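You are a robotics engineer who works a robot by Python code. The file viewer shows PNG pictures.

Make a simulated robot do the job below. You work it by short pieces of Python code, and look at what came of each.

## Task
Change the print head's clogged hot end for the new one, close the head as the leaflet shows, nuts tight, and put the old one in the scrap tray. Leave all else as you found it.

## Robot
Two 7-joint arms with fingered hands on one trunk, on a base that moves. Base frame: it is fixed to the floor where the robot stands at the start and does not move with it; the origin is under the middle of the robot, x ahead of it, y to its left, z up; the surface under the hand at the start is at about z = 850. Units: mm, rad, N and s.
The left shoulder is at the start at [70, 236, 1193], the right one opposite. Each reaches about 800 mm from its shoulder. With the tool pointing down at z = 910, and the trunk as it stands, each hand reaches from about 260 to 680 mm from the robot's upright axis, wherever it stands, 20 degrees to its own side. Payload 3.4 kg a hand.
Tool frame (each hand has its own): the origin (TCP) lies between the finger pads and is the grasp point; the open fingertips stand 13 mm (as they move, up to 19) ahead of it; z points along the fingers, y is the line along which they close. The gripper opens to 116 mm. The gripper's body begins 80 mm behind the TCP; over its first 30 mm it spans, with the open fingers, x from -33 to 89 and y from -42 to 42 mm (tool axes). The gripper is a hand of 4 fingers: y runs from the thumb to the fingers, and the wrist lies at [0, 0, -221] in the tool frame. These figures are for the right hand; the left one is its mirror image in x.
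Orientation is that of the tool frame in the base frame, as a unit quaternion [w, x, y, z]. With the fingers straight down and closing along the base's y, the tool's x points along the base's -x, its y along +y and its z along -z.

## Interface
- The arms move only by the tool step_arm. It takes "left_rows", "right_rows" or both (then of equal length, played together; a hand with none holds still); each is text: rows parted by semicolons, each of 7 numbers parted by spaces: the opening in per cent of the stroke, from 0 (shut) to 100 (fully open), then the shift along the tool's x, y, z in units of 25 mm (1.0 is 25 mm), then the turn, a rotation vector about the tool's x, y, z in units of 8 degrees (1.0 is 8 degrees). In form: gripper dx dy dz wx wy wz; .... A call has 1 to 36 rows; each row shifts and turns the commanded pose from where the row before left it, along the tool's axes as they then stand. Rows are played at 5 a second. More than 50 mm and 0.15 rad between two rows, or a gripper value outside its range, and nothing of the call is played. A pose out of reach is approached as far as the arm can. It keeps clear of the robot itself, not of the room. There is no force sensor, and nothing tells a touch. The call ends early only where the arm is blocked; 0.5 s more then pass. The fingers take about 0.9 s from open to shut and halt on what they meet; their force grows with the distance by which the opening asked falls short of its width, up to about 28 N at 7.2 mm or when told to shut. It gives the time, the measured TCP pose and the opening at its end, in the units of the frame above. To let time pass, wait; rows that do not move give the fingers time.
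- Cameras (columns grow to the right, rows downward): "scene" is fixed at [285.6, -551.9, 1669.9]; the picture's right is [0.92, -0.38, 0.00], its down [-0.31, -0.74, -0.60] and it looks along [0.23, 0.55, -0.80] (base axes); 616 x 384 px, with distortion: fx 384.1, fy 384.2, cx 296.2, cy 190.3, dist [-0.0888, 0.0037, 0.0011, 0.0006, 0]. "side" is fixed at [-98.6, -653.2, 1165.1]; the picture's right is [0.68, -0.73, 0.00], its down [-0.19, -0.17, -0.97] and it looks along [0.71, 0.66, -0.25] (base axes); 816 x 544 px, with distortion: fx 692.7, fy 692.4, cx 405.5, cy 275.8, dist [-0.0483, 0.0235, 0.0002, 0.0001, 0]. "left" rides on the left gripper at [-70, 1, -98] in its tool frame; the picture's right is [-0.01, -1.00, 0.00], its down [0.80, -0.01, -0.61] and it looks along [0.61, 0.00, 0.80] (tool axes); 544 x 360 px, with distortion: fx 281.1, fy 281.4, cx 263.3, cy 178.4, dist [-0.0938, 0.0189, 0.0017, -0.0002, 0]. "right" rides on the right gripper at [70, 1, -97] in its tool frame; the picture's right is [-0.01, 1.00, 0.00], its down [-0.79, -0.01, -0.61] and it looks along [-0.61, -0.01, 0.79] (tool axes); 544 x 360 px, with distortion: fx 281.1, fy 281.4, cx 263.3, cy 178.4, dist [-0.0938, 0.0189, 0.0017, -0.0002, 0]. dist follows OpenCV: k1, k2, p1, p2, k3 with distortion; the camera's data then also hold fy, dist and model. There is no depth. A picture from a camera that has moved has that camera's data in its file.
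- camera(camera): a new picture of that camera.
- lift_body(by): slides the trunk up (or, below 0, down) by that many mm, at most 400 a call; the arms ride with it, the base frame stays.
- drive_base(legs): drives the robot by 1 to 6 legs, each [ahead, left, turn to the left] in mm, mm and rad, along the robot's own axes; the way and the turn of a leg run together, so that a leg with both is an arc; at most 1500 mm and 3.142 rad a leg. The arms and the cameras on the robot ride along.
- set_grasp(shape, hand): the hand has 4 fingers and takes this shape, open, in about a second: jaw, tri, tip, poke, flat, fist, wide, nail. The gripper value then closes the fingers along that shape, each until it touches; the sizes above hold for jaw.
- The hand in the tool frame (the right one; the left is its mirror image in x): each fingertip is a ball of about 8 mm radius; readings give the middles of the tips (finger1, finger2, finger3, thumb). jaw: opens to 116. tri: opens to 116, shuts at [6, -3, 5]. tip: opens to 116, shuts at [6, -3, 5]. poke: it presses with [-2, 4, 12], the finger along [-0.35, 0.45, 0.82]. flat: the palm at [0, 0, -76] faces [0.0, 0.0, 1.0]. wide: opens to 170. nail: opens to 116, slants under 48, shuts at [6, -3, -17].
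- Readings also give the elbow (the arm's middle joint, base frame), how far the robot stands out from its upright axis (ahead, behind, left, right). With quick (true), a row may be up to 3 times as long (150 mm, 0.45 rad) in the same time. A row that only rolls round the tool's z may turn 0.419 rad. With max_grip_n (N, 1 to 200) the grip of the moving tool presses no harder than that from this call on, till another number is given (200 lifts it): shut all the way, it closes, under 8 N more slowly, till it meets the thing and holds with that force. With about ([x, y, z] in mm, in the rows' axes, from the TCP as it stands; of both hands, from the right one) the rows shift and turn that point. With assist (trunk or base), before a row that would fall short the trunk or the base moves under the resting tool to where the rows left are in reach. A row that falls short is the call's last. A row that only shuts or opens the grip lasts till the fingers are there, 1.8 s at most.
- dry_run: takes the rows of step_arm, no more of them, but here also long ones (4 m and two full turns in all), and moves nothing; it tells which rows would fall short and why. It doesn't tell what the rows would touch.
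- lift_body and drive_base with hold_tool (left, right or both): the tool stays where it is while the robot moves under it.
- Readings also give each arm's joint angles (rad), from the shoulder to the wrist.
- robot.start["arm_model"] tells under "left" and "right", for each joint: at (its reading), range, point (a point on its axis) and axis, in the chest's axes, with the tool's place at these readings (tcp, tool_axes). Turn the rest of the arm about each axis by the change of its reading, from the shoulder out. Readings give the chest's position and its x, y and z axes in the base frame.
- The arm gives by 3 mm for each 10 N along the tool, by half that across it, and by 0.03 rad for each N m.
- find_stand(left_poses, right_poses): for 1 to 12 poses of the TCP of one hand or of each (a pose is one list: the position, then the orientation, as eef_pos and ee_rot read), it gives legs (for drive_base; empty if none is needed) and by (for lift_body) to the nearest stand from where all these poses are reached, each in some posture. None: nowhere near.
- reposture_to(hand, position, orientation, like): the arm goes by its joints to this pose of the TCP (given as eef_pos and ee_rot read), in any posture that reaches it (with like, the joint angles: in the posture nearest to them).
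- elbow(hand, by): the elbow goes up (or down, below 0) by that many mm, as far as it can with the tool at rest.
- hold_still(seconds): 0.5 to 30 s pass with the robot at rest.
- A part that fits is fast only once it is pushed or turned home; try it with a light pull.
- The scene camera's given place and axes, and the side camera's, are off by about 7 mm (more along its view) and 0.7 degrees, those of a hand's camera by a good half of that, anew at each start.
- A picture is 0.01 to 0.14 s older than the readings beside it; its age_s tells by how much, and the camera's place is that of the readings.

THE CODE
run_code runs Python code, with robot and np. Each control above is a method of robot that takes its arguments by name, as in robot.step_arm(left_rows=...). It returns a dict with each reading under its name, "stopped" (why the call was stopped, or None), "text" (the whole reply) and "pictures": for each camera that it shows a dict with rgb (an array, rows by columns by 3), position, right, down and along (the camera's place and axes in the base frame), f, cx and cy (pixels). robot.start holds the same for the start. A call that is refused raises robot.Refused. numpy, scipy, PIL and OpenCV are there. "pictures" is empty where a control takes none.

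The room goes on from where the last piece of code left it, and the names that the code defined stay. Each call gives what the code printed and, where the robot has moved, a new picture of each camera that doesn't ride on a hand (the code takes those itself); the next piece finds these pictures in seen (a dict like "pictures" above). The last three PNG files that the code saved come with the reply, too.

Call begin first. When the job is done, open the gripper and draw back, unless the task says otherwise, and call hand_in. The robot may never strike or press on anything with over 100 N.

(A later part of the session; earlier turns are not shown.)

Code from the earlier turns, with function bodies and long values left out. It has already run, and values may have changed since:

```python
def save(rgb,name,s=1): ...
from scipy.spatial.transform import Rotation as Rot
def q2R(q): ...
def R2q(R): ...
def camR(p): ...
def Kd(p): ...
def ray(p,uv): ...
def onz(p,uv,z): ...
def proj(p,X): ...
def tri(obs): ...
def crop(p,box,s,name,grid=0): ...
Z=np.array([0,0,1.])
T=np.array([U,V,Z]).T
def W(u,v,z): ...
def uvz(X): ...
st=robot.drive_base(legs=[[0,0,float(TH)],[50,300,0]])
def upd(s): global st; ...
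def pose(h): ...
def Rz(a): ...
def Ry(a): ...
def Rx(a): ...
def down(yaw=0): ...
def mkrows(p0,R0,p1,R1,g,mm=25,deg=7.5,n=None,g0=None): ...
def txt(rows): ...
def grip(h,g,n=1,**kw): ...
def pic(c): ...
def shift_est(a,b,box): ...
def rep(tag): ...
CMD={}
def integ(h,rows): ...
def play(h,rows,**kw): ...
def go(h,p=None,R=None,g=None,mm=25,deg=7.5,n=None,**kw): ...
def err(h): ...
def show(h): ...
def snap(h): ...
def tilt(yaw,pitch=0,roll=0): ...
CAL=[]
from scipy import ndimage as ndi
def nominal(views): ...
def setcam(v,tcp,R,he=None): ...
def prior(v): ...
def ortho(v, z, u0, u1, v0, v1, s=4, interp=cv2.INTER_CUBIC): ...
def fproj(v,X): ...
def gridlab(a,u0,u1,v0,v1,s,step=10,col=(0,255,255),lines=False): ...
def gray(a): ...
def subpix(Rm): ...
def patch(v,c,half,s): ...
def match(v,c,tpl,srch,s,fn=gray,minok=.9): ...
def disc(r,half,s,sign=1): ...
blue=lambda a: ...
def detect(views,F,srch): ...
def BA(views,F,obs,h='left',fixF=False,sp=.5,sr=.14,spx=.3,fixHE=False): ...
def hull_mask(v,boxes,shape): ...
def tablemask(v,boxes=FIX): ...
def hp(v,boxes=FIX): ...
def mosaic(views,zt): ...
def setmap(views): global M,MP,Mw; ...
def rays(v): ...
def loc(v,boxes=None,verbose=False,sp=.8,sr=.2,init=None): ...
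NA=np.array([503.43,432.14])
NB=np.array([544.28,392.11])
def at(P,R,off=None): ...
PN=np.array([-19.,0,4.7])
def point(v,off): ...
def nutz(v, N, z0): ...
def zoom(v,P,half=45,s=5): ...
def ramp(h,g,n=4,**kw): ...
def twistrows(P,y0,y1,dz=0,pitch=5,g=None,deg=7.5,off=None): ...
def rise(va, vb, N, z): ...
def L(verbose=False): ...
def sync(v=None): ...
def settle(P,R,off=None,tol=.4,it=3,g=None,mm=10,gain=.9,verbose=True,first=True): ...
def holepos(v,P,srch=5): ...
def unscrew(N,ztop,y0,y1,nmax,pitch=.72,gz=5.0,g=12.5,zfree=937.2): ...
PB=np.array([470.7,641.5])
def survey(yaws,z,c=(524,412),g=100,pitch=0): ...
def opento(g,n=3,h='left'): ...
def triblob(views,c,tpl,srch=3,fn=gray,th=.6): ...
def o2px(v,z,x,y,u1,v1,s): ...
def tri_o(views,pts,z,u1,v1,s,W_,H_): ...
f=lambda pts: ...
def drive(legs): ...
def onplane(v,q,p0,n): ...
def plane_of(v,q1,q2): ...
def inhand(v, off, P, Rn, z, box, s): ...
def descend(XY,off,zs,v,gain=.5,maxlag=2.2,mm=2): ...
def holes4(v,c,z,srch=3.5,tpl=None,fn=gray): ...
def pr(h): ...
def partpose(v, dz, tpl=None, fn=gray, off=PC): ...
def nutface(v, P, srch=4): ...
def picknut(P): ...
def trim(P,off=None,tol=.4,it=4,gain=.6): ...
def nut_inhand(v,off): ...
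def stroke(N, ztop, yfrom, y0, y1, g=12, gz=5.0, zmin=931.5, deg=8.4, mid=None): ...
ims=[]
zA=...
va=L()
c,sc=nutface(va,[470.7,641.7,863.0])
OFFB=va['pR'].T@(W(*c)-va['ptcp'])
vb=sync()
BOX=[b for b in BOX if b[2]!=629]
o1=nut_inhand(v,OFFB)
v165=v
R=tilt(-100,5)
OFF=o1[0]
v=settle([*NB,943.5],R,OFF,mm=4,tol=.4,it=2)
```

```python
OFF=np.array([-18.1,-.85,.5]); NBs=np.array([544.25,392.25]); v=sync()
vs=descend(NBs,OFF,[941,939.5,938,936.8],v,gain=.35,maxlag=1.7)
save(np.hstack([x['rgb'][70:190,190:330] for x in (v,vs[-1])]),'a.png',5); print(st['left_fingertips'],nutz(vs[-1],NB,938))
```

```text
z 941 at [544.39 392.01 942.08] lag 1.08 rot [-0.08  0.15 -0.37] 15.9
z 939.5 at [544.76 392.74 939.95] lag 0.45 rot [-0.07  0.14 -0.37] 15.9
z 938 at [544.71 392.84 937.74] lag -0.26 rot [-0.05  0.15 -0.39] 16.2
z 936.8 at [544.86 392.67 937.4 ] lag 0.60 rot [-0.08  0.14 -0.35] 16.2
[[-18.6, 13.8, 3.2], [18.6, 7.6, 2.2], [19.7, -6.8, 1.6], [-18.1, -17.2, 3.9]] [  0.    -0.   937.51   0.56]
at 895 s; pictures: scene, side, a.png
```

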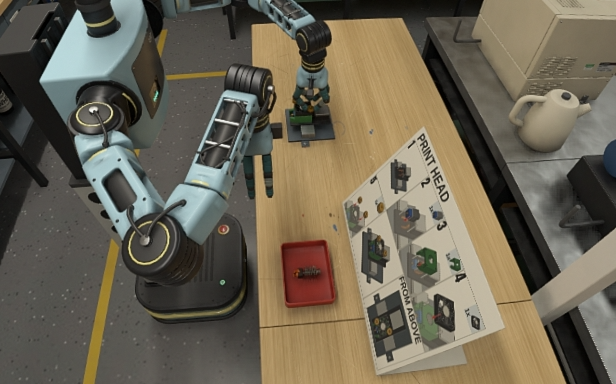

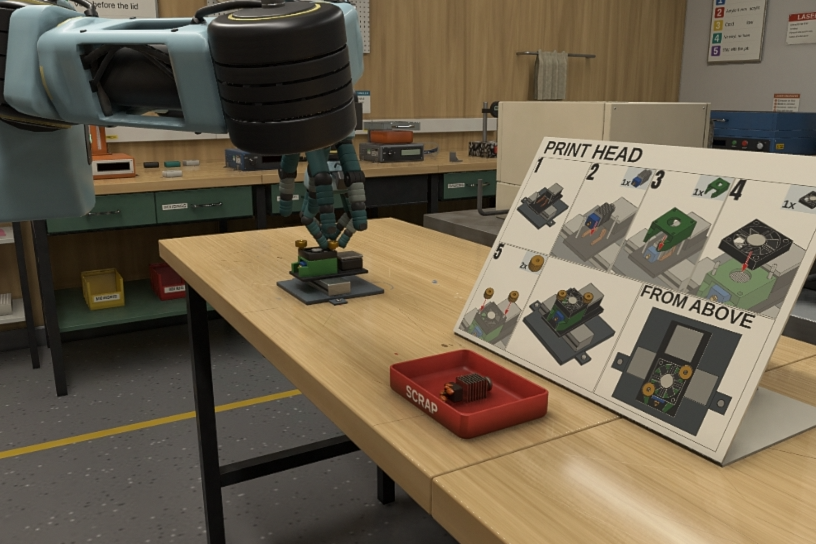

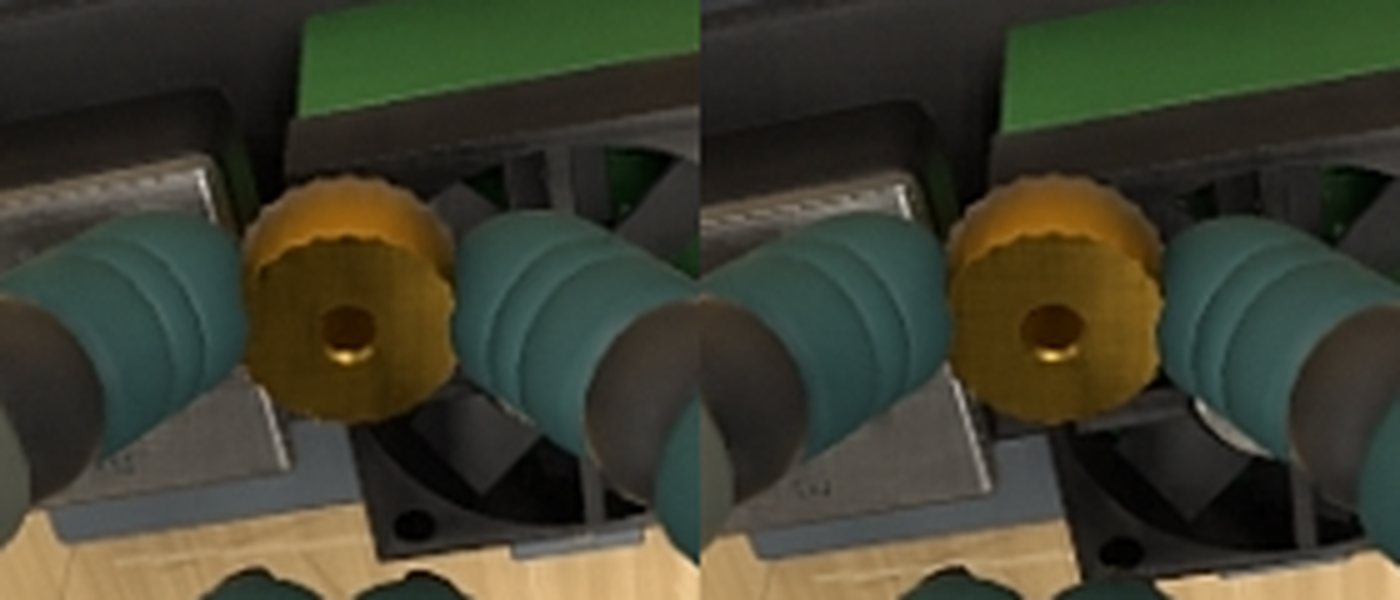

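```python
PNB=np.array([-18.5,-.6,4.7])
v0=L(); zc=uvz(CMD['left'][0]+CMD['left'][1]@PNB); print('cmd pinch',zc,'actual',point(v0,PNB))
play('left',twistrows([*NBs,zc[2]-.7],-100,-165,-.2,deg=6,off=PNB)); v1=L(); print(point(v1,PNB),nutz(v1,NB,938),st['left_opening'])
play('left',twistrows([*NBs,zc[2]-.9],-165,-300,-.3,deg=6,off=PNB)); v2=L(); print(point(v2,PNB),nutz(v2,NB,938),st['left_opening'])
go('left',CMD['left'][0]+Z*3.2); v3=L(); print('pull',rise(v2,v3,NB,937.6),(v3['ptcp']-v2['ptcp'])[2],nutz(v3,NB,938))
save(np.vstack([np.hstack([x['rgb'][70:190,190:330] for x in pair]) for pair in ((v0,v1),(v2,v3))]),'a.png',4)
```

```text
cmd pinch [544.2  391.66 932.58] actual [545.1  392.57 933.17]
[545.22 391.82 932.63] [ -0.02   0.07 937.89   0.94] 15.9
[544.   392.38 931.74] [ -0.     0.   937.77   0.94] 16.1
pull (np.float64(-0.03515685141883296), np.float32(0.9809207)) 1.2498776102810325 [ -0.06   0.04 937.69   0.95]
at 904 s; pictures: scene, side, a.png
```

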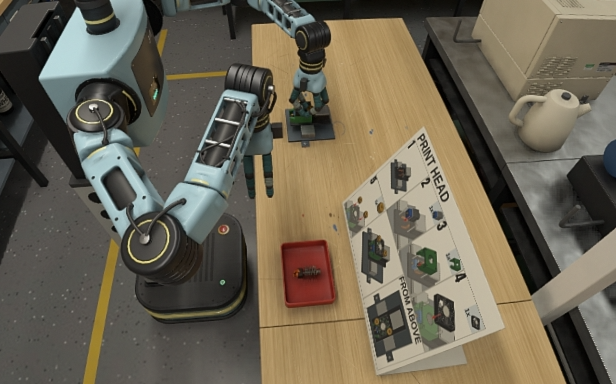

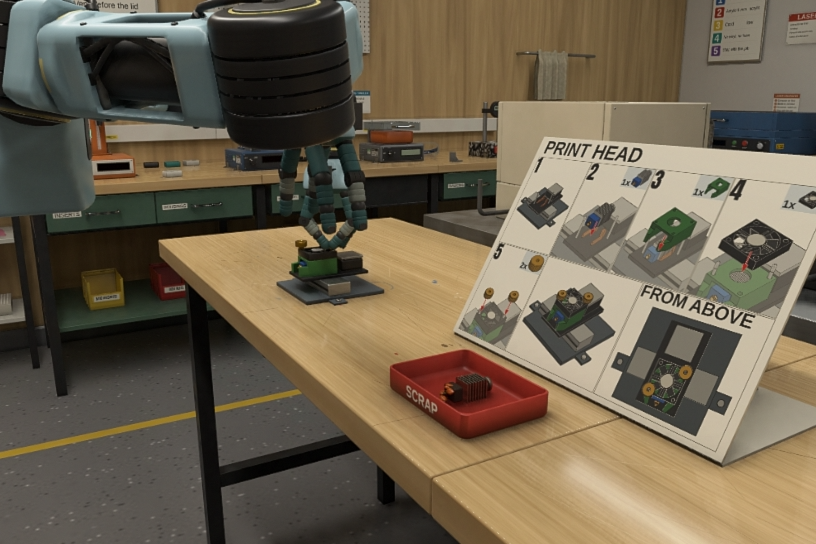

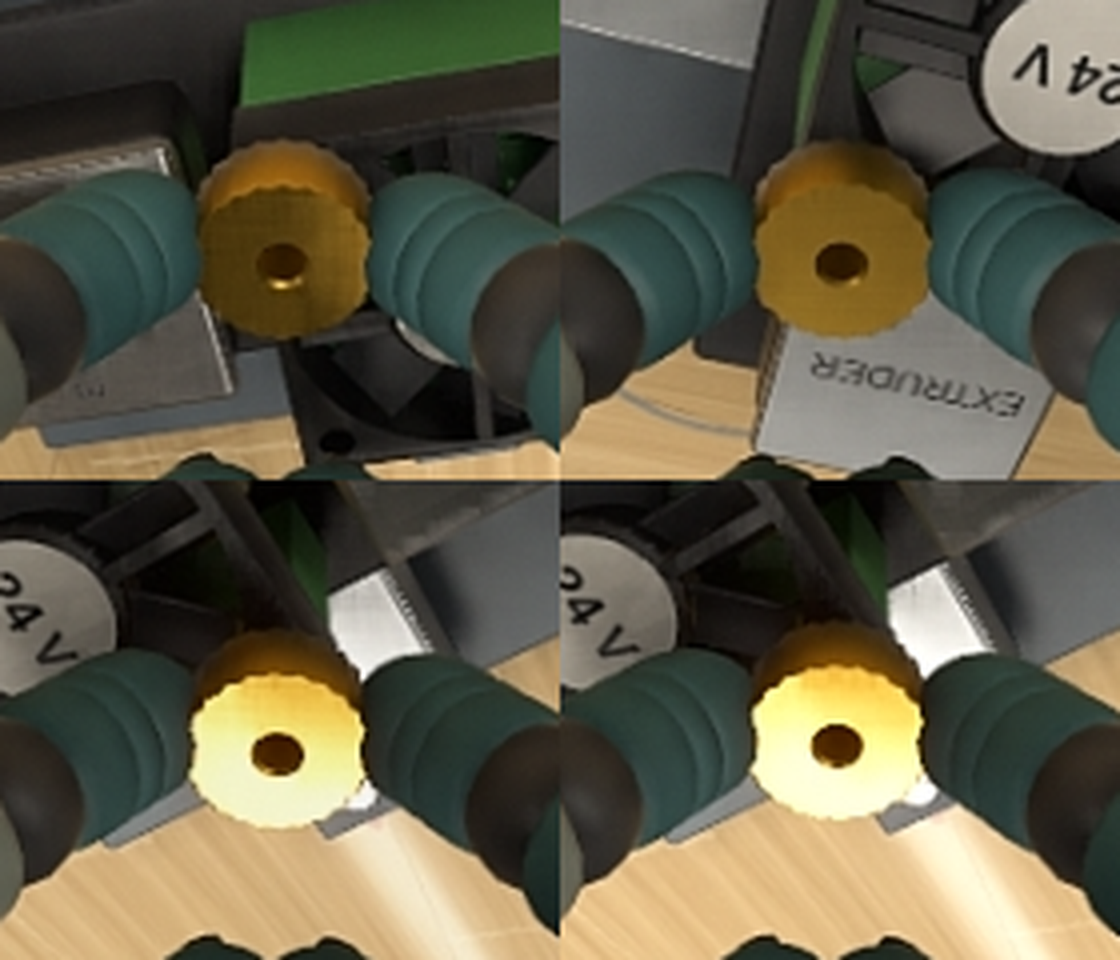

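```python
zB=937.72; ims=[]
for i in range(5):
    zB,va=stroke(NB,zB,-300,-100,-300); ims.append(va['rgb'][70:190,190:330])
save(np.hstack(ims),'a.png',2)
```

```text
start [0.6  0.03 0.17] end [-1.17 -0.62  0.05] rot [ 0.31  0.02 -0.03] open 17.9 top [ -0.12   0.07 937.34   0.91] exp 937.32
start [-0.1   0.09 -0.08] end [-0.56 -0.28 -0.26] rot [-0.03  0.   -0.01] open 17.8 top [ -0.09   0.05 936.94   0.94] exp 936.94
start [-0.56  0.46 -0.46] end [-0.63 -0.98  0.23] rot [0.27 0.15 0.06] open 16.1 top [ -0.07   0.04 936.55   0.94] exp 936.54
start [ 0.27 -0.9  -0.71] end [ 0.23  2.05 -0.25] rot [ 0.31 -0.16  0.66] open 17.4 top [ -0.07   0.04 936.24   0.95] exp 936.15
start [-0.    0.    0.03] end [-0.91  0.09 -0.37] rot [ 0.02 -0.03  0.08] open 17.3 top [ -0.09   0.05 935.82   0.94] exp 935.84
at 981 s; pictures: scene, side, a.png
```

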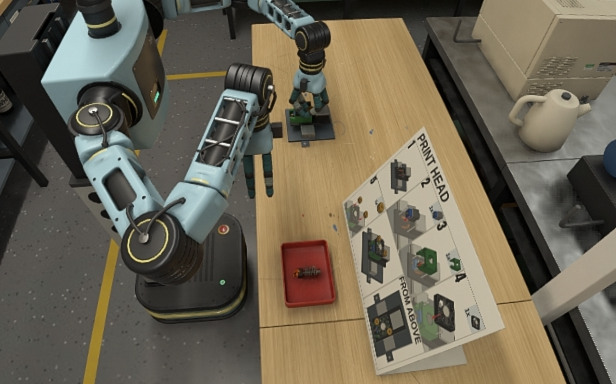

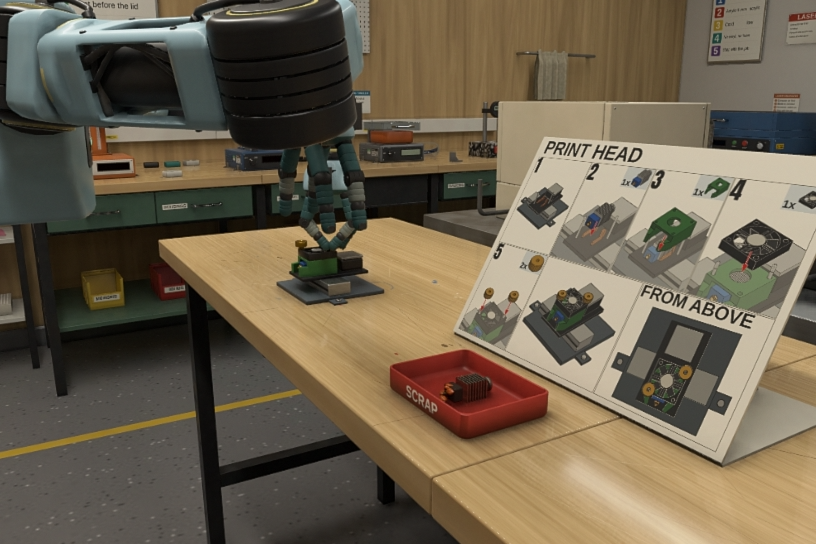

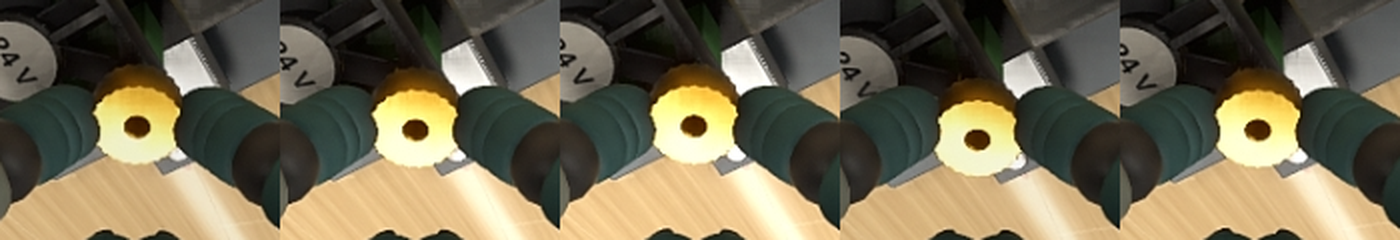

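```python
def rim(v,N,z,rs=np.arange(9.0,10.45,.15)):
    c,sc=nutface(v,[*N,z],2)
    if sc<.8: c=np.array([*N,z])
    th=np.radians(np.arange(360)); out=[]
    g=np.log(v['rgb'].astype(np.float32)+15)
    for r_ in rs:
        q=fproj(v,np.c_[c[0]+r_*np.cos(th),c[1]+r_*np.sin(th),np.full(360,z)]@T.T)
        out.append([ndi.map_coordinates(g[...,k],[q[:,1],q[:,0]],order=3,mode='nearest') for k in (0,)])
    a=np.array(out)[:,0].mean(0)
    return a-ndi.gaussian_filter1d(a,7,mode='wrap')
def camdir(v,N):
    d=uvz(v['position'])[:2]-N; return np.degrees(np.arctan2(d[1],d[0]))
def phase(v,N,z,k=24):
    a=rim(v,N,z); th=np.arange(360); d=camdir(v,N); res=[]
    for d0 in (d,d+180):
        w=np.clip(np.cos(np.radians(th-d0)*1.0),0,1)**3
        c=(a*w*np.exp(1j*k*np.radians(th))).sum()/w.sum(); res.append(c)
    return res
for v,N,z in ((va,NB,935.7),(v1,NB,937.9),(v2,NB,937.6),(CAL[3],NA,935.4),(CAL[8],NA,935.4)):
    print([(k,round(sum(abs(c) for c in phase(v,N,z,k)),3)) for k in (18,20,22,23,24,25,26,28,30,32)])
for N,z in((NA,935.4),(NB,935.2)):
    print([tuple(np.round(np.degrees(np.angle(phase(v,N,z)))/24,1)) for v in CAL])
save(ortho(va,935.7,NB[0]-14,NB[0]+14,NB[1]-14,NB[1]+14,25)[0],'a.png')
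```

```text
[(18, np.float64(0.01)), (20, np.float64(0.012)), (22, np.float64(0.038)), (23, np.float64(0.052)), (24, np.float64(0.057)), (25, np.float64(0.051)), (26, np.float64(0.036)), (28, np.float64(0.017)), (30, np.float64(0.013)), (32, np.float64(0.011))]
[(18, np.float64(0.007)), (20, np.float64(0.01)), (22, np.float64(0.01)), (23, np.float64(0.009)), (24, np.float64(0.014)), (25, np.float64(0.015)), (26, np.float64(0.012)), (28, np.float64(0.006)), (30, np.float64(0.008)), (32, np.float64(0.006))]
[(18, np.float64(0.01)), (20, np.float64(0.016)), (22, np.float64(0.039)), (23, np.float64(0.055)), (24, np.float64(0.059)), (25, np.float64(0.048)), (26, np.float64(0.028)), (28, np.float64(0.018)), (30, np.float64(0.015)), (32, np.float64(0.012))]
[(18, np.float64(0.005)), (20, np.float64(0.007)), (22, np.float64(0.033)), (23, np.float64(0.048)), (24, np.float64(0.055)), (25, np.float64(0.054)), (26, np.float64(0.045)), (28, np.float64(0.023)), (30, np.float64(0.011)), (32, np.float64(0.006))]
[(18, np.float64(0.004)), (20, np.float64(0.009)), (22, np.float64(0.024)), (23, np.float64(0.029)), (24, np.float64(0.026)), (25, np.float64(0.018)), (26, np.float64(0.012)), (28, np.float64(0.006)), (30, np.float64(0.008)), (32, np.float64(0.005))]
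[(np.float64(0.1), np.float64(1.4)), (np.float64(0.9), np.float64(0.6)), (np.float64(1.1), np.float64(0.7)), (np.float64(0.4), np.float64(-0.1)), (np.float64(-0.5), np.float64(-5.4)), (np.float64(-0.3), np.float64(-0.0)), (np.float64(-0.1), np.float64(-7.3)), (np.float64(0.3), np.float64(-0.3)), (np.float64(1.0), np.float64(-6.6)), (np.float64(1.0), np.float64(-0.6)), (np.float64(0.4), np.float64(4.2)), (np.float64(0.2), np.float64(0.6)), (np.float64(0.1), np.float64(-6.0)), (np.float64(0.3), np.float64(0.4)), (np.float64(2.8), np.float64(-5.2)), (np.float64(1.0), np.float64(1.4)), (np.float64(0.3), np.float64(0.7)), (np.float64(0.0), np.float64(0.9))]
[(np.float64(-0.1), np.float64(-0.5)), (np.float64(1.5), np.float64(-6.3)), (np.float64(0.8), np.float64(7.2)), (np.float64(0.3), np.float64(0.8)), (np.float64(0.1), np.float64(-4.6)), (np.float64(0.2), np.float64(1.4)), (np.float64(1.9), np.float64(1.2)), (np.float64(-7.1), np.float64(1.1)), (np.float64(-0.5), np.float64(1.5)), (np.float64(0.3), np.float64(0.6)), (np.float64(-0.2), np.float64(7.0)), (np.float64(2.0), np.float64(0.3)), (np.float64(7.2), np.float64(1.3)), (np.float64(-0.2), np.float64(1.5)), (np.float64(-1.6), np.float64(0.4)), (np.float64(0.2), np.float64(-4.0)), (np.float64(1.7), np.float64(1.8)), (np.float64(0.8), np.float64(2.4))]
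at 981 s; pictures: a.png
```

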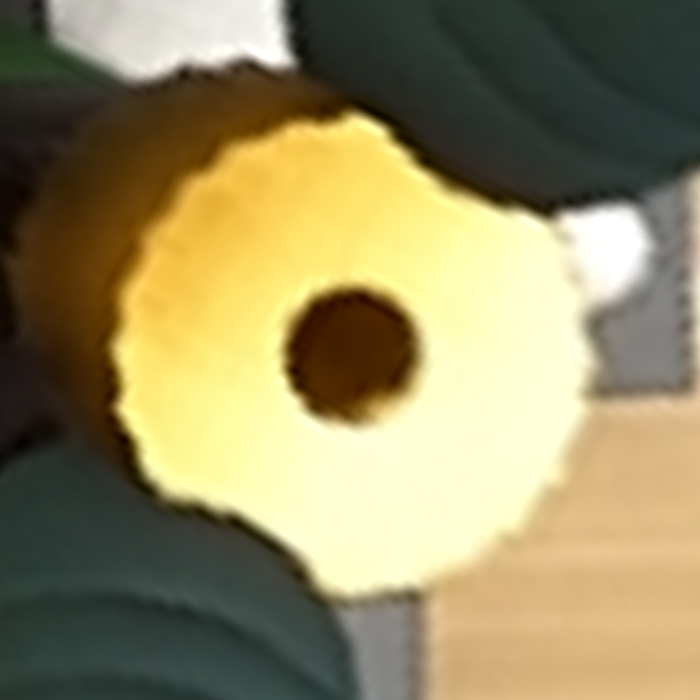

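```python
def ph(v,N,z):
    c=phase(v,N,z); return np.round([np.degrees(np.angle(c[0]))/24,abs(c[0]),np.degrees(np.angle(c[1]))/24,abs(c[1])],2)
def tstroke(N,ztop,yfrom,ys,g=10,zg=931.5,deg=5):
    opento(25,2); sync()
    if abs(yfrom-ys[0])>1: play('left',twistrows([*N,zg+1.0],yfrom,ys[0],-.7,deg=8.4))
    v=settle([*N,zg],tilt(ys[0],5),tol=.5,it=3,verbose=False); print('start',point(v,PN)-[*N,zg],'phase',ph(v,N,ztop))
    ramp('left',g,3); out=[]
    for a,b in zip(ys[:-1],ys[1:]):
        play('left',twistrows([*N,zg],a,b,0,deg=deg)); v=L(); out.append(v); e=point(v,PN)-[*N,zg]
        print(b,'off',e,'rot',uvz(Rot.from_matrix(v['pR']@CMD['left'][1].T).as_rotvec(degrees=True)),'open',st['left_opening'],'top',nutz(v,N,ztop),'phase',ph(v,N,ztop))
        if np.hypot(*e[:2])>3.2: print('pinch is wandering'); break
    return out,b
out,yB=tstroke(NB,935.5,-300,[-140,-240,-260,-280,-300])
save(np.hstack([x['rgb'][70:190,190:330] for x in out]),'a.png',2.5)
```

```text
start [ 0.07 -0.28  0.11] phase [-2.63  0.   -6.05  0.01]
-240 off [-1.58  1.96 -0.42] rot [ 0.23 -0.07 -0.09] open 18.9 top [  0.23   0.13 935.37   0.64] phase [ 2.26  0.02 -2.24  0.05]
-260 off [-1.15  2.36 -0.53] rot [0.21 0.03 0.21] open 18.6 top [ -0.01  -0.   934.83   0.61] phase [4.73 0.01 6.25 0.03]
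-280 off [-0.59  2.66 -0.59] rot [-0.09 -0.18  0.15] open 18.7 top [  0.09  -0.02 935.69   0.93] phase [-6.93  0.05  6.41  0.02]
-300 off [ 0.27  2.66 -0.54] rot [ 0.19 -0.04 -0.08] open 18.7 top [ -0.01   0.   935.63   0.9 ] phase [2.28 0.04 2.61 0.03]
at 999 s; pictures: scene, side, a.png
```

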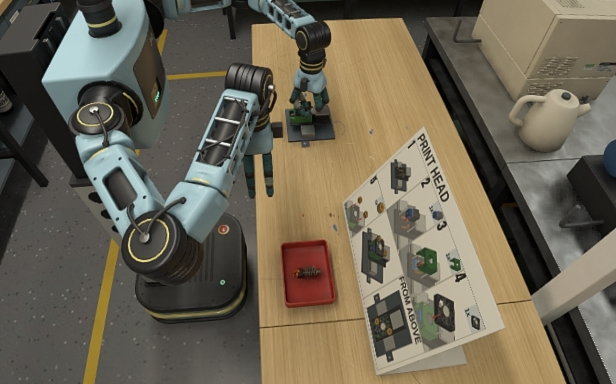

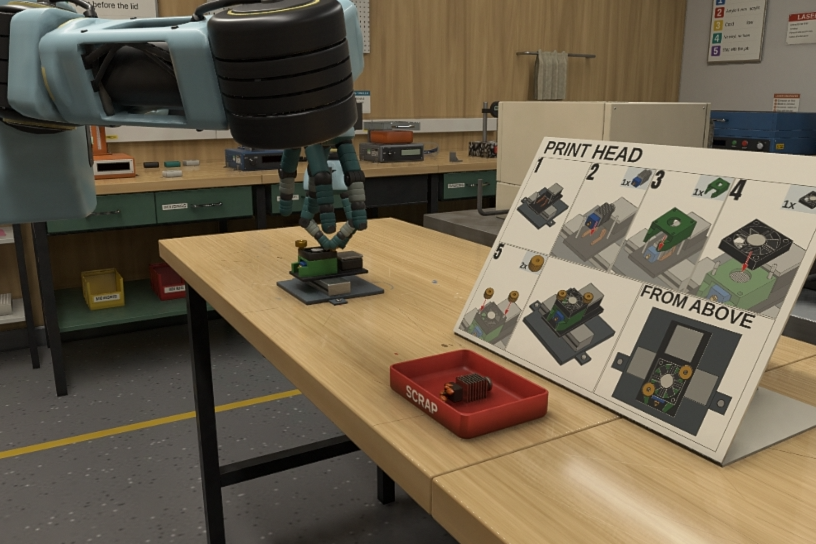

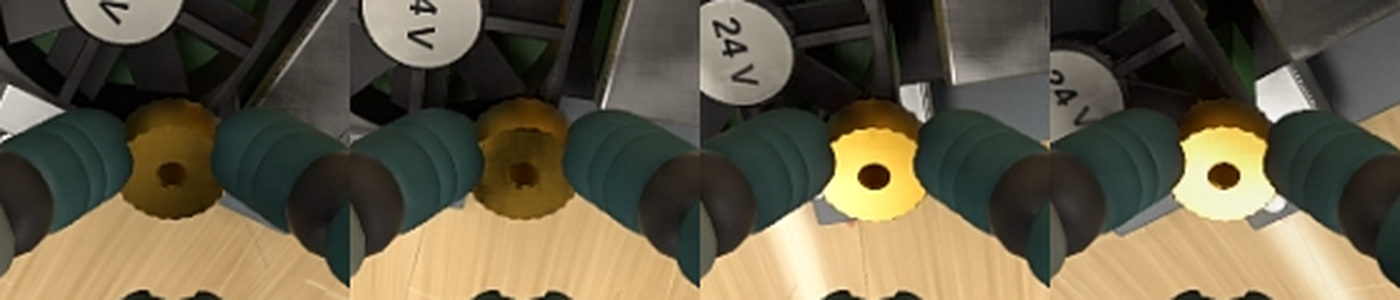

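```python
for k in range(2):
    out,yB=tstroke(NB,935.4,yB,[-230,-280,-285,-290,-300,-305])
save(np.hstack([x['rgb'][70:190,190:330] for x in out]),'a.png',2)
```

```text
start [ 0.31 -0.05 -0.02] phase [ 1.65  0.01 -5.05  0.03]
-280 off [-0.5  -0.   -0.74] rot [ 0.07 -0.03  0.27] open 20.0 top [ -0.04   0.01 935.46   0.92] phase [-6.32  0.03 -5.89  0.02]
-285 off [-0.77 -0.37 -0.65] rot [0.21 0.28 0.03] open 19.5 top [  0.04  -0.01 935.48   0.95] phase [4.71 0.04 4.41 0.02]
-290 off [-0.65 -0.01 -0.51] rot [-0.16  0.12  0.18] open 19.6 top [  0.01  -0.   935.44   0.95] phase [-1.23  0.05 -1.89  0.02]
-300 off [-0.86  0.22 -0.78] rot [-0.03  0.24 -0.05] open 19.7 top [ -0.06   0.03 935.38   0.86] phase [3.75 0.04 2.97 0.02]
-305 off [-0.87  0.29 -0.79] rot [0.14 0.11 0.02] open 19.7 top [ -0.08   0.06 935.34   0.84] phase [-1.14  0.03 -1.12  0.02]
start [-0.58  0.46  0.9 ] phase [-1.57  0.01  6.47  0.02]
-280 off [-0.48  0.1  -0.46] rot [-0.03  0.27  0.02] open 18.7 top [  0.02  -0.   935.27   0.92] phase [2.49 0.04 0.87 0.02]
-285 off [-0.74 -0.04 -0.33] rot [-0.04 -0.01  0.3 ] open 18.9 top [  0.08  -0.02 935.35   0.94] phase [-1.65  0.04 -3.04  0.02]
-290 off [-0.81  0.2  -0.19] rot [0.06 0.15 0.37] open 18.9 top [  0.05  -0.02 935.31   0.94] phase [-6.46  0.04 -4.87  0.02]
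-300 off [-0.91  0.37 -0.08] rot [0.17 0.26 0.28] open 18.9 top [ -0.1    0.06 935.25   0.86] phase [-0.55  0.04 -1.44  0.02]
-305 off [-0.92  0.38 -0.15] rot [ 0.21  0.02 -0.07] open 18.8 top [ -0.09   0.07 935.26   0.83] phase [-5.91  0.04 -6.95  0.01]
at 1024 s; pictures: scene, side, a.png
```

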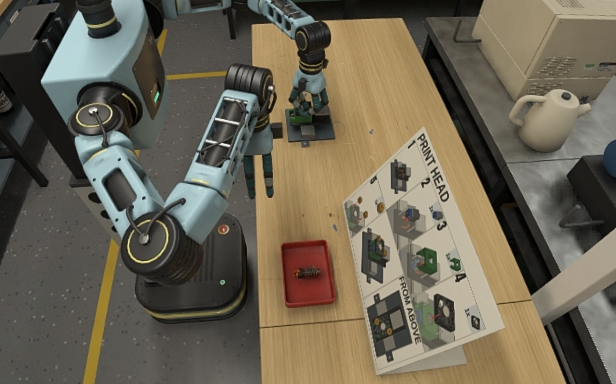

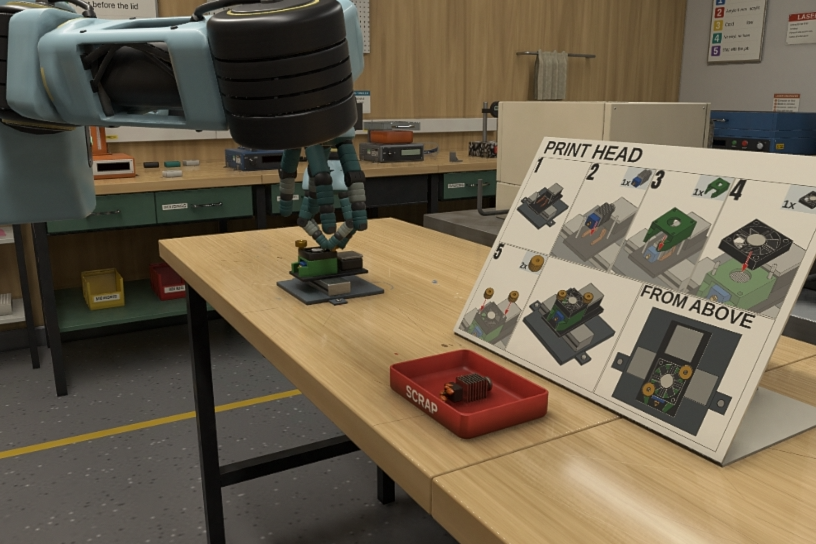

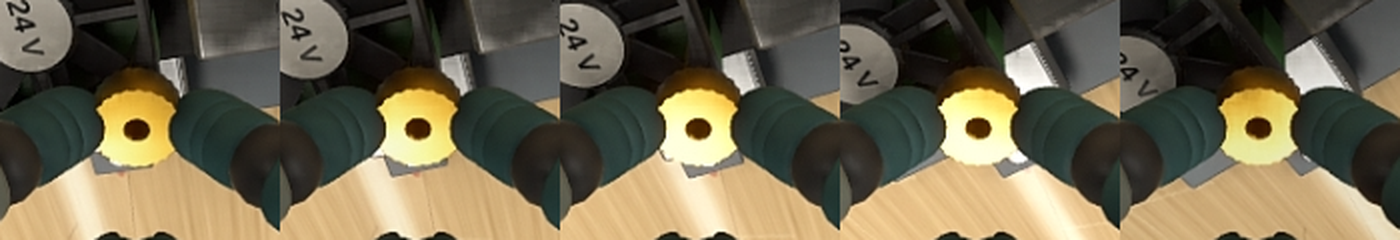

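```python
out,yB=tstroke(NB,935.2,yB,[-265,-280,-285,-290,-295,-300,-305,-310])
save(np.hstack([x['rgb'][70:190,190:330] for x in out]),'a.png',1.5)
```

```text
start [-0.19  0.36 -0.17] phase [-5.19  0.01  1.67  0.01]
-280 off [-0.8   0.53 -1.13] rot [-0.16  0.16  0.52] open 21.4 top [ -0.02   0.   935.31   0.92] phase [3.83 0.04 3.16 0.03]
-285 off [-0.71  0.41 -1.11] rot [-0.19  0.2   0.67] open 21.4 top [  0.04  -0.01 935.39   0.94] phase [-0.97  0.04 -1.3   0.03]
-290 off [-0.58  0.66 -1.15] rot [-0.22  0.29  0.56] open 21.4 top [  0.05  -0.02 935.33   0.96] phase [-4.62  0.04 -5.49  0.01]
-295 off [-0.49  0.75 -1.11] rot [-0.16  0.35  0.12] open 21.4 top [  0.01  -0.   935.36   0.91] phase [4.65 0.04 4.91 0.02]
-300 off [-0.6   0.7  -1.16] rot [-0.16  0.09  0.31] open 21.4 top [ -0.05   0.03 935.25   0.87] phase [0.   0.04 0.49 0.03]
-305 off [-0.56  0.93 -1.06] rot [-0.14  0.31  0.31] open 21.5 top [ -0.07   0.05 935.32   0.85] phase [-4.48  0.04 -4.7   0.02]
-310 off [-0.41  0.99 -1.07] rot [-0.15  0.12  0.35] open 21.5 top [ -0.05   0.04 935.3    0.84] phase [5.51 0.04 5.62 0.02]
at 1035 s; pictures: scene, side, a.png
```

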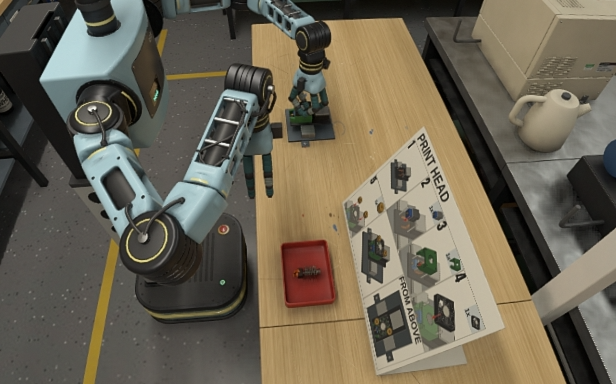

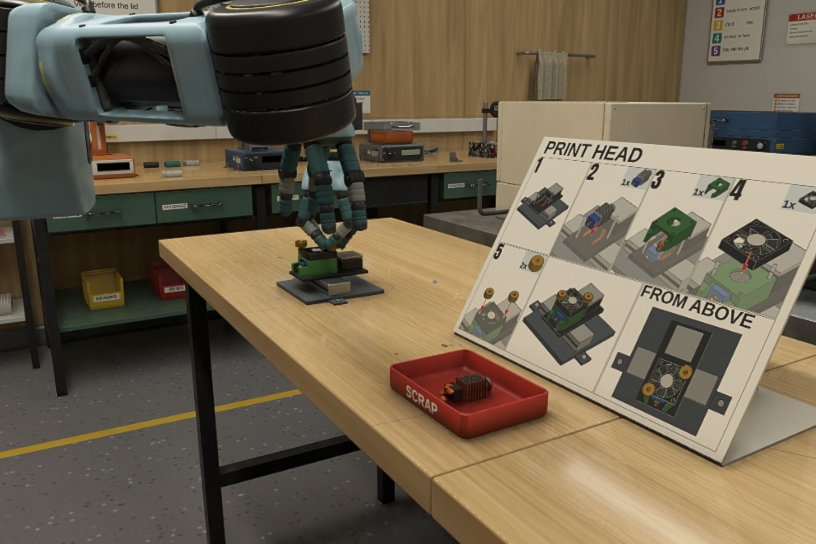

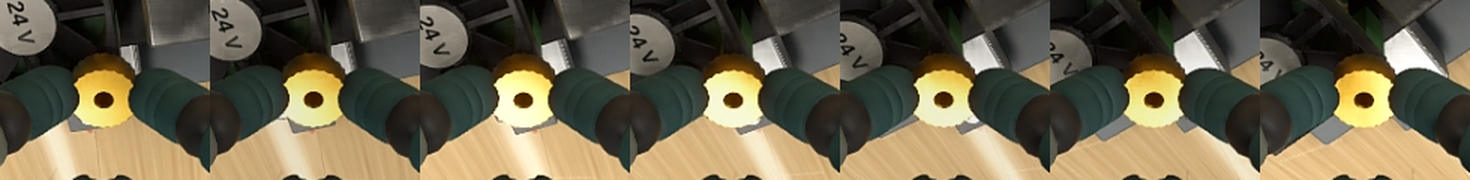

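```python
def follow(out,N,z):
    p=[np.degrees(np.angle(phase(v,N,z)[0]))/24 for v in out]
    d=(np.diff(p)+10)%15-10; return np.round(d,1)
out,yB=tstroke(NB,935.2,yB,[-265,-280,-285,-290,-295,-300,-305,-310]); print(follow(out,NB,935.2),st['left_fingertips'])
save(np.hstack([x['rgb'][70:190,190:330] for x in out[::3]]),'a.png',3.5)
```

```text
start [ 0.27 -0.41 -0.3 ] phase [5.79 0.   0.39 0.01]
-280 off [-0.13 -1.08 -0.4 ] rot [-0.07  0.24  0.03] open 17.7 top [ -0.01   0.   935.25   0.93] phase [5.04 0.04 3.42 0.03]
-285 off [-0.16 -0.53 -0.41] rot [-0.03  0.37  0.06] open 17.6 top [  0.03  -0.01 935.3    0.95] phase [ 0.73  0.04 -0.06  0.02]
-290 off [-0.25 -0.33 -0.32] rot [-0.02  0.27  0.31] open 17.0 top [ -0.01   0.   935.28   0.96] phase [-2.24  0.05 -1.38  0.02]
-295 off [-0.34 -0.49 -0.29] rot [-0.    0.01  0.21] open 17.0 top [ -0.05   0.02 935.32   0.93] phase [-6.77  0.04  5.73  0.02]
-300 off [-0.45 -0.36 -0.28] rot [-0.02  0.27  0.46] open 17.0 top [ -0.08   0.05 935.21   0.89] phase [3.77 0.04 3.69 0.01]
-305 off [-0.41 -0.38 -0.21] rot [-0.03 -0.02  0.23] open 17.0 top [ -0.06   0.05 935.16   0.86] phase [-0.81  0.04 -0.65  0.02]
-310 off [-0.33 -0.2  -0.24] rot [-0.03  0.14  0.35] open 17.0 top [ -0.08   0.07 935.16   0.84] phase [-5.37  0.04 -4.91  0.02]
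[-4.3 -3.  -4.5 -4.5 -4.6 -4.6] [[-19.2, 14.9, 2.2], [19.1, 4.4, 0.6], [18.8, -5.4, -0.9], [-19.1, -14.2, 2.8]]
at 1047 s; pictures: scene, side, a.png
```

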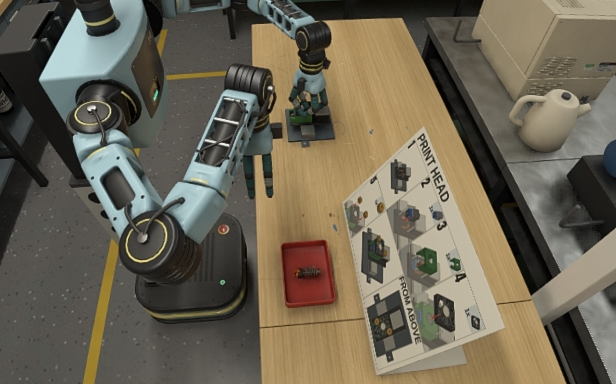

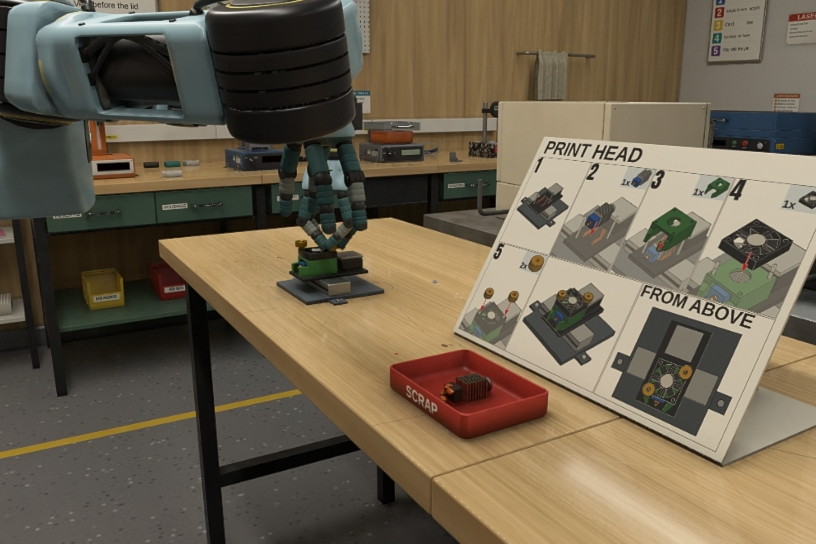

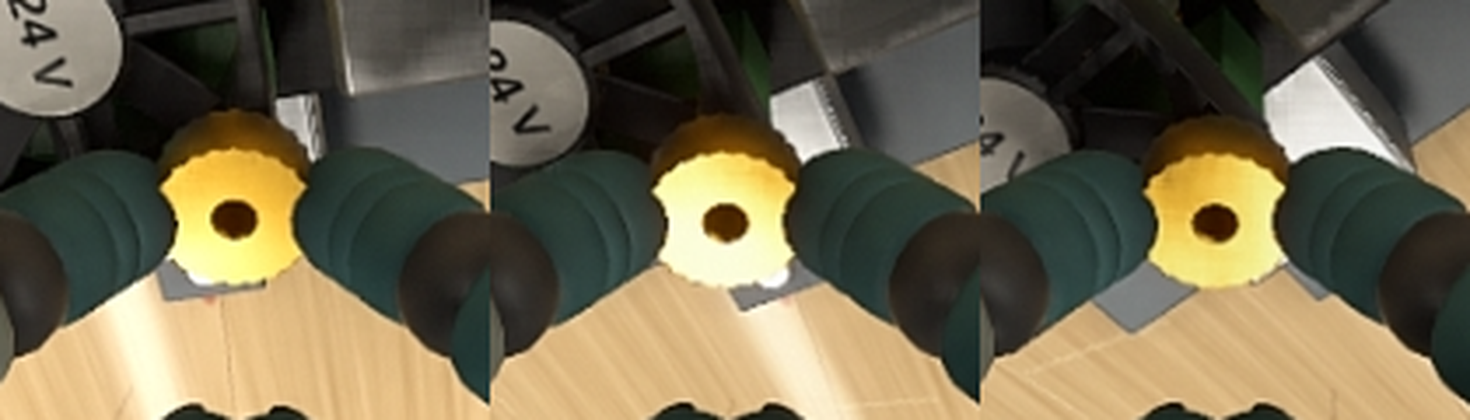

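```python
out,yB=tstroke(NB,935.2,yB,[-275,-280,-285,-290,-295,-300,-305,-310]); print(follow(out,NB,935.2),st['left_fingertips'])
save(np.hstack([x['rgb'][70:190,190:330] for x in out[::3]]),'a.png',3.5)
```

```text
start [ 0.27  0.41 -0.31] phase [-4.09  0.03 -4.05  0.01]
-280 off [ 0.01  0.18 -0.97] rot [-0.04  0.35  0.05] open 19.7 top [  0.04  -0.01 935.21   0.94] phase [-4.87  0.04 -6.59  0.01]
-285 off [ 0.08  0.19 -0.88] rot [-0.12  0.05  0.4 ] open 19.7 top [  0.09  -0.03 935.28   0.95] phase [-6.87  0.04 -6.59  0.02]
-290 off [ 0.72  2.77 -1.38] rot [-0.08  0.34  0.31] open 19.5 top [  0.08  -0.03 935.33   0.95] phase [-4.76  0.04  7.12  0.02]
-295 off [ 0.99  3.07 -1.24] rot [0.18 0.34 0.19] open 19.4 top [  0.09  -0.04 935.4    0.94] phase [-5.85  0.05 -7.28  0.03]
pinch is wandering
[-2.   2.1 -1.1] [[-19.0, 14.3, 2.7], [19.5, 4.4, -0.7], [19.4, -4.9, -0.7], [-18.6, -13.9, 2.6]]
at 1057 s; pictures: scene, side, a.png
```

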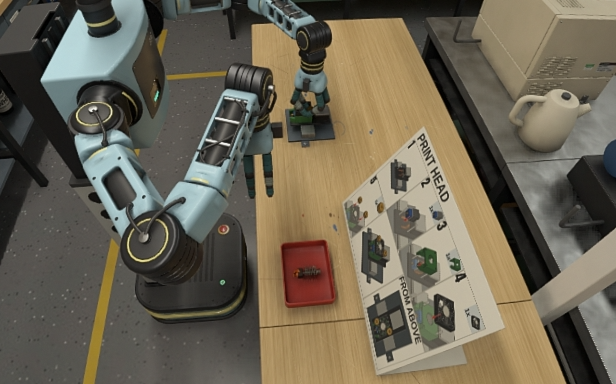

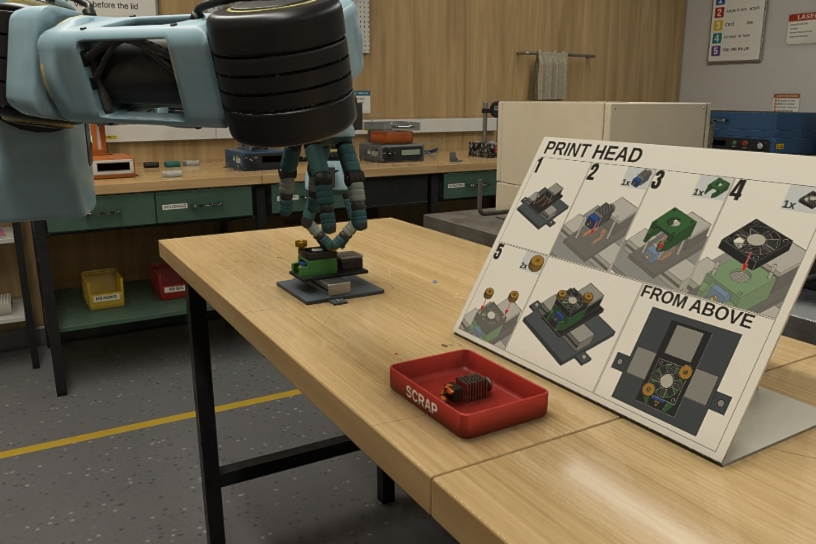

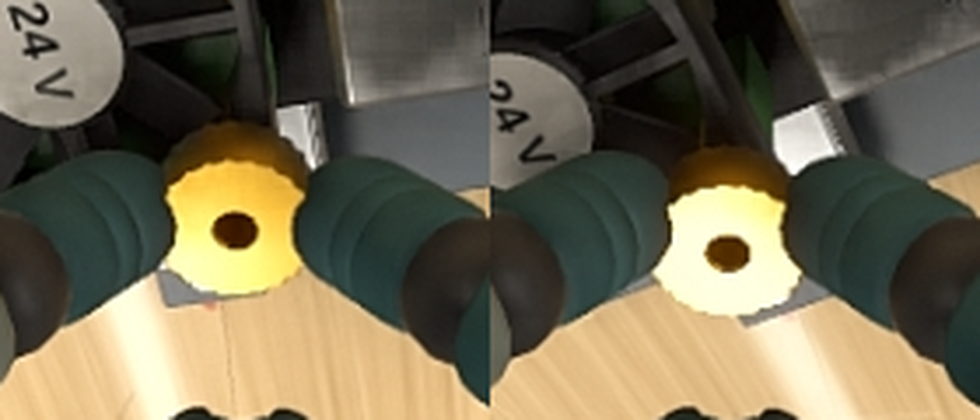

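```python
out,yB=tstroke(NB,935.2,yB,[-275,-280,-285,-290,-295,-300,-305],zg=931.2); print(follow(out,NB,935.2),st['left_fingertips'])
opento(25,2); v=sync(); print('released',ph(v,NB,935.2),nutz(v,NB,935.2))
save(np.hstack([x['rgb'][70:190,190:330] for x in (out[0],out[-1],v)]),'a.png',3.5)
```

```text
start [-0.05 -0.46 -0.1 ] phase [-6.02  0.03  6.73  0.01]
-280 off [-0.22 -0.1  -0.28] rot [0.01 0.3  0.  ] open 18.7 top [ -0.03   0.01 935.2    0.92] phase [-6.8   0.04 -6.81  0.01]
-285 off [-0.35 -0.29 -0.29] rot [0.05 0.42 0.68] open 18.5 top [ -0.02   0.01 935.34   0.94] phase [6.28 0.04 6.13 0.03]
-290 off [-0.71 -0.44 -0.27] rot [0.01 0.14 0.37] open 18.2 top [ -0.05   0.02 935.24   0.96] phase [1.6  0.04 1.   0.01]
-295 off [-0.82 -0.38 -0.02] rot [0.14 0.35 0.54] open 17.9 top [ -0.02   0.01 935.26   0.93] phase [-1.82  0.04  0.11  0.02]
-300 off [-0.77 -0.13  0.16] rot [0.13 0.33 0.14] open 17.1 top [ -0.08   0.05 935.22   0.88] phase [-6.78  0.04  6.94  0.01]
-305 off [-0.94 -0.06  0.31] rot [0.15 0.28 0.25] open 17.2 top [ -0.05   0.04 935.19   0.86] phase [3.52 0.03 3.36 0.02]
[-1.9 -4.7 -3.4 -5.  -4.7] [[-19.0, 13.7, 4.1], [19.1, 4.8, -0.2], [18.5, -5.2, -0.3], [-18.7, -15.5, 3.1]]
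released [4.93 0.03 4.2  0.02] [ -0.02   0.02 935.12   0.94]
at 1068 s; pictures: scene, side, a.png
```

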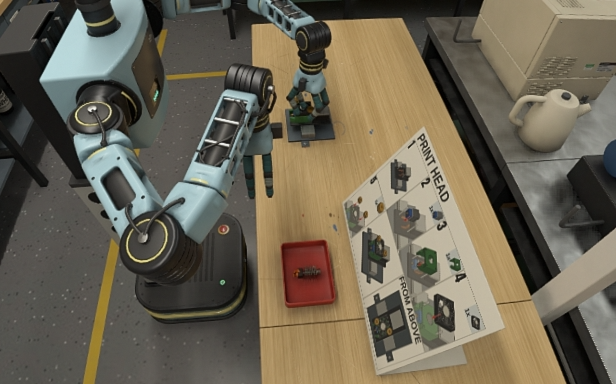

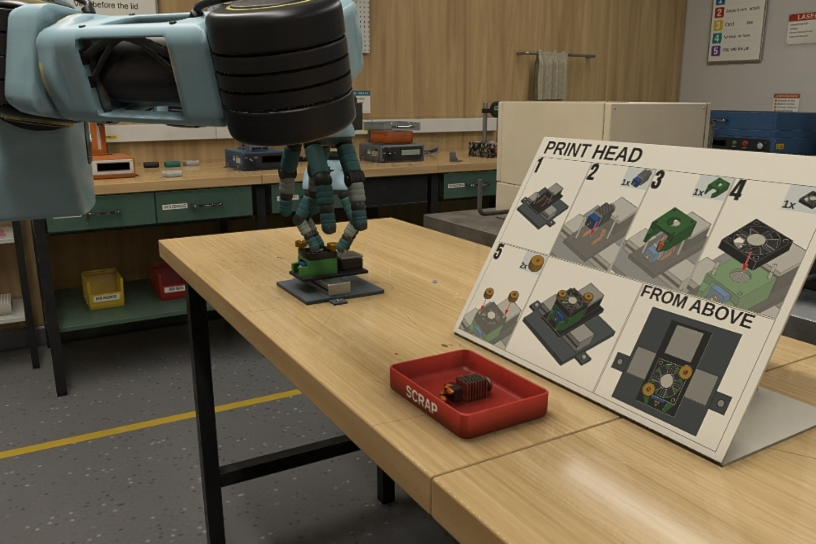

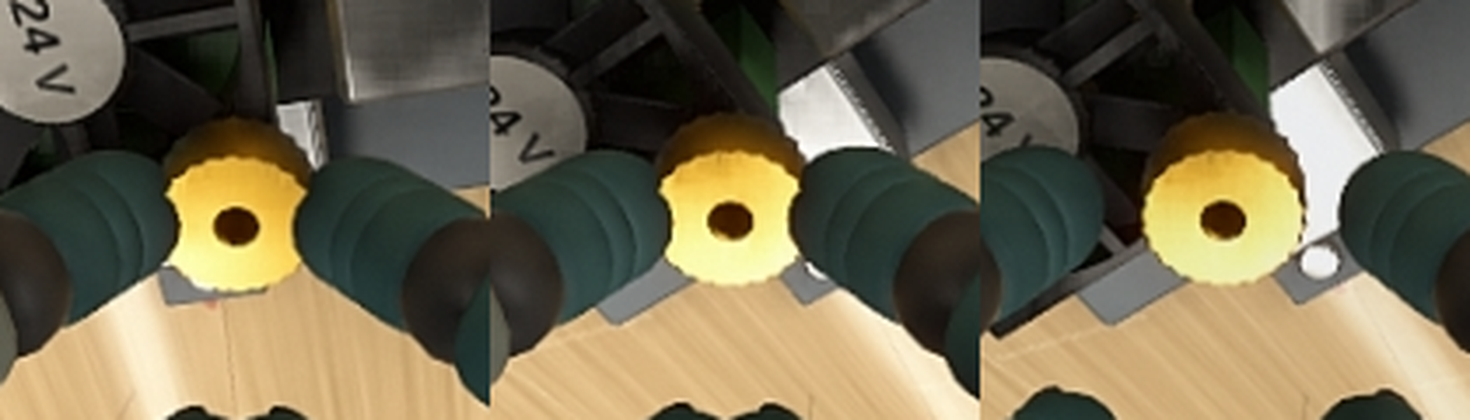

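```python
for k in range(2):
    out,yB=tstroke(NB,935.2,yB,[-275,-280,-285,-290,-295,-300,-305,-310],zg=931.2); d=follow(out,NB,935.2); print('>>',d,d.sum())
    if d.sum()>-6 and len(d)>4: break
save(np.hstack([x['rgb'][70:190,190:330] for x in (out[0],out[-1])]),'a.png',3.5)
```

```text
start [ 0.34 -0.12  0.39] phase [5.11 0.03 4.62 0.03]
-280 off [-0.48 -1.81  0.1 ] rot [0.13 0.33 0.01] open 17.7 top [  0.03  -0.01 935.15   0.91] phase [4.57 0.03 2.5  0.04]
-285 off [-1.   -1.57  0.06] rot [0.2  0.38 0.76] open 17.1 top [ -0.05   0.01 935.3    0.92] phase [3.77 0.03 2.85 0.02]
-290 off [-0.89 -0.28  0.09] rot [-0.08  0.39 -0.15] open 16.7 top [ -0.13   0.05 935.29   0.95] phase [3.5  0.03 4.16 0.02]
-295 off [-0.89 -0.07  0.02] rot [0.23 0.09 0.06] open 17.2 top [ -0.11   0.06 935.28   0.92] phase [3.55 0.04 3.3  0.03]
-300 off [-0.92 -0.16  0.07] rot [0.27 0.12 0.65] open 17.0 top [ -0.09   0.05 935.12   0.89] phase [3.29 0.04 0.95 0.01]
-305 off [-0.94  0.11 -0.03] rot [0.03 0.17 0.24] open 17.2 top [ -0.1    0.07 935.16   0.87] phase [0.79 0.04 1.03 0.02]
-310 off [-0.71  0.32 -0.03] rot [0.18 0.23 0.12] open 17.2 top [ -0.09   0.08 935.15   0.85] phase [-4.22  0.04 -5.    0.02]
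>> [-0.8 -0.3  0.1 -0.3 -2.5 -5. ] -8.8
start [-0.4  -0.18 -0.42] phase [-2.57  0.02 -2.33  0.02]
-280 off [-0.28 -0.49 -1.11] rot [0.16 0.24 0.14] open 20.0 top [ -0.01   0.   935.19   0.92] phase [-3.56  0.04 -2.99  0.01]
-285 off [-0.3  -0.58 -1.07] rot [0.18 0.4  0.79] open 19.8 top [  0.05  -0.01 935.23   0.94] phase [-5.13  0.04 -5.9   0.02]
-290 off [-0.38 -0.59 -1.04] rot [0.21 0.45 0.64] open 19.8 top [ -0.04   0.02 935.26   0.96] phase [5.25 0.04 2.87 0.02]
-295 off [-0.44 -0.54 -0.97] rot [0.24 0.22 0.32] open 19.8 top [ -0.07   0.03 935.2    0.94] phase [-0.08  0.04  2.61  0.02]
-300 off [-0.46 -0.35 -0.76] rot [0.28 0.41 0.6 ] open 19.0 top [ -0.1    0.06 935.18   0.9 ] phase [-4.73  0.04 -4.76  0.01]
-305 off [-0.3   0.47 -0.66] rot [0.16 0.25 0.25] open 18.9 top [ -0.08   0.06 935.17   0.88] phase [6.7  0.04 6.64 0.01]
-310 off [ 1.13  2.41 -0.65] rot [0.33 0.34 0.25] open 18.3 top [ -0.08   0.07 935.35   0.87] phase [-7.31  0.05  6.87  0.02]
>> [-1.6 -4.6 -5.3 -4.7 -3.6  1. ] -18.8
at 1089 s; pictures: scene, side, a.png
```

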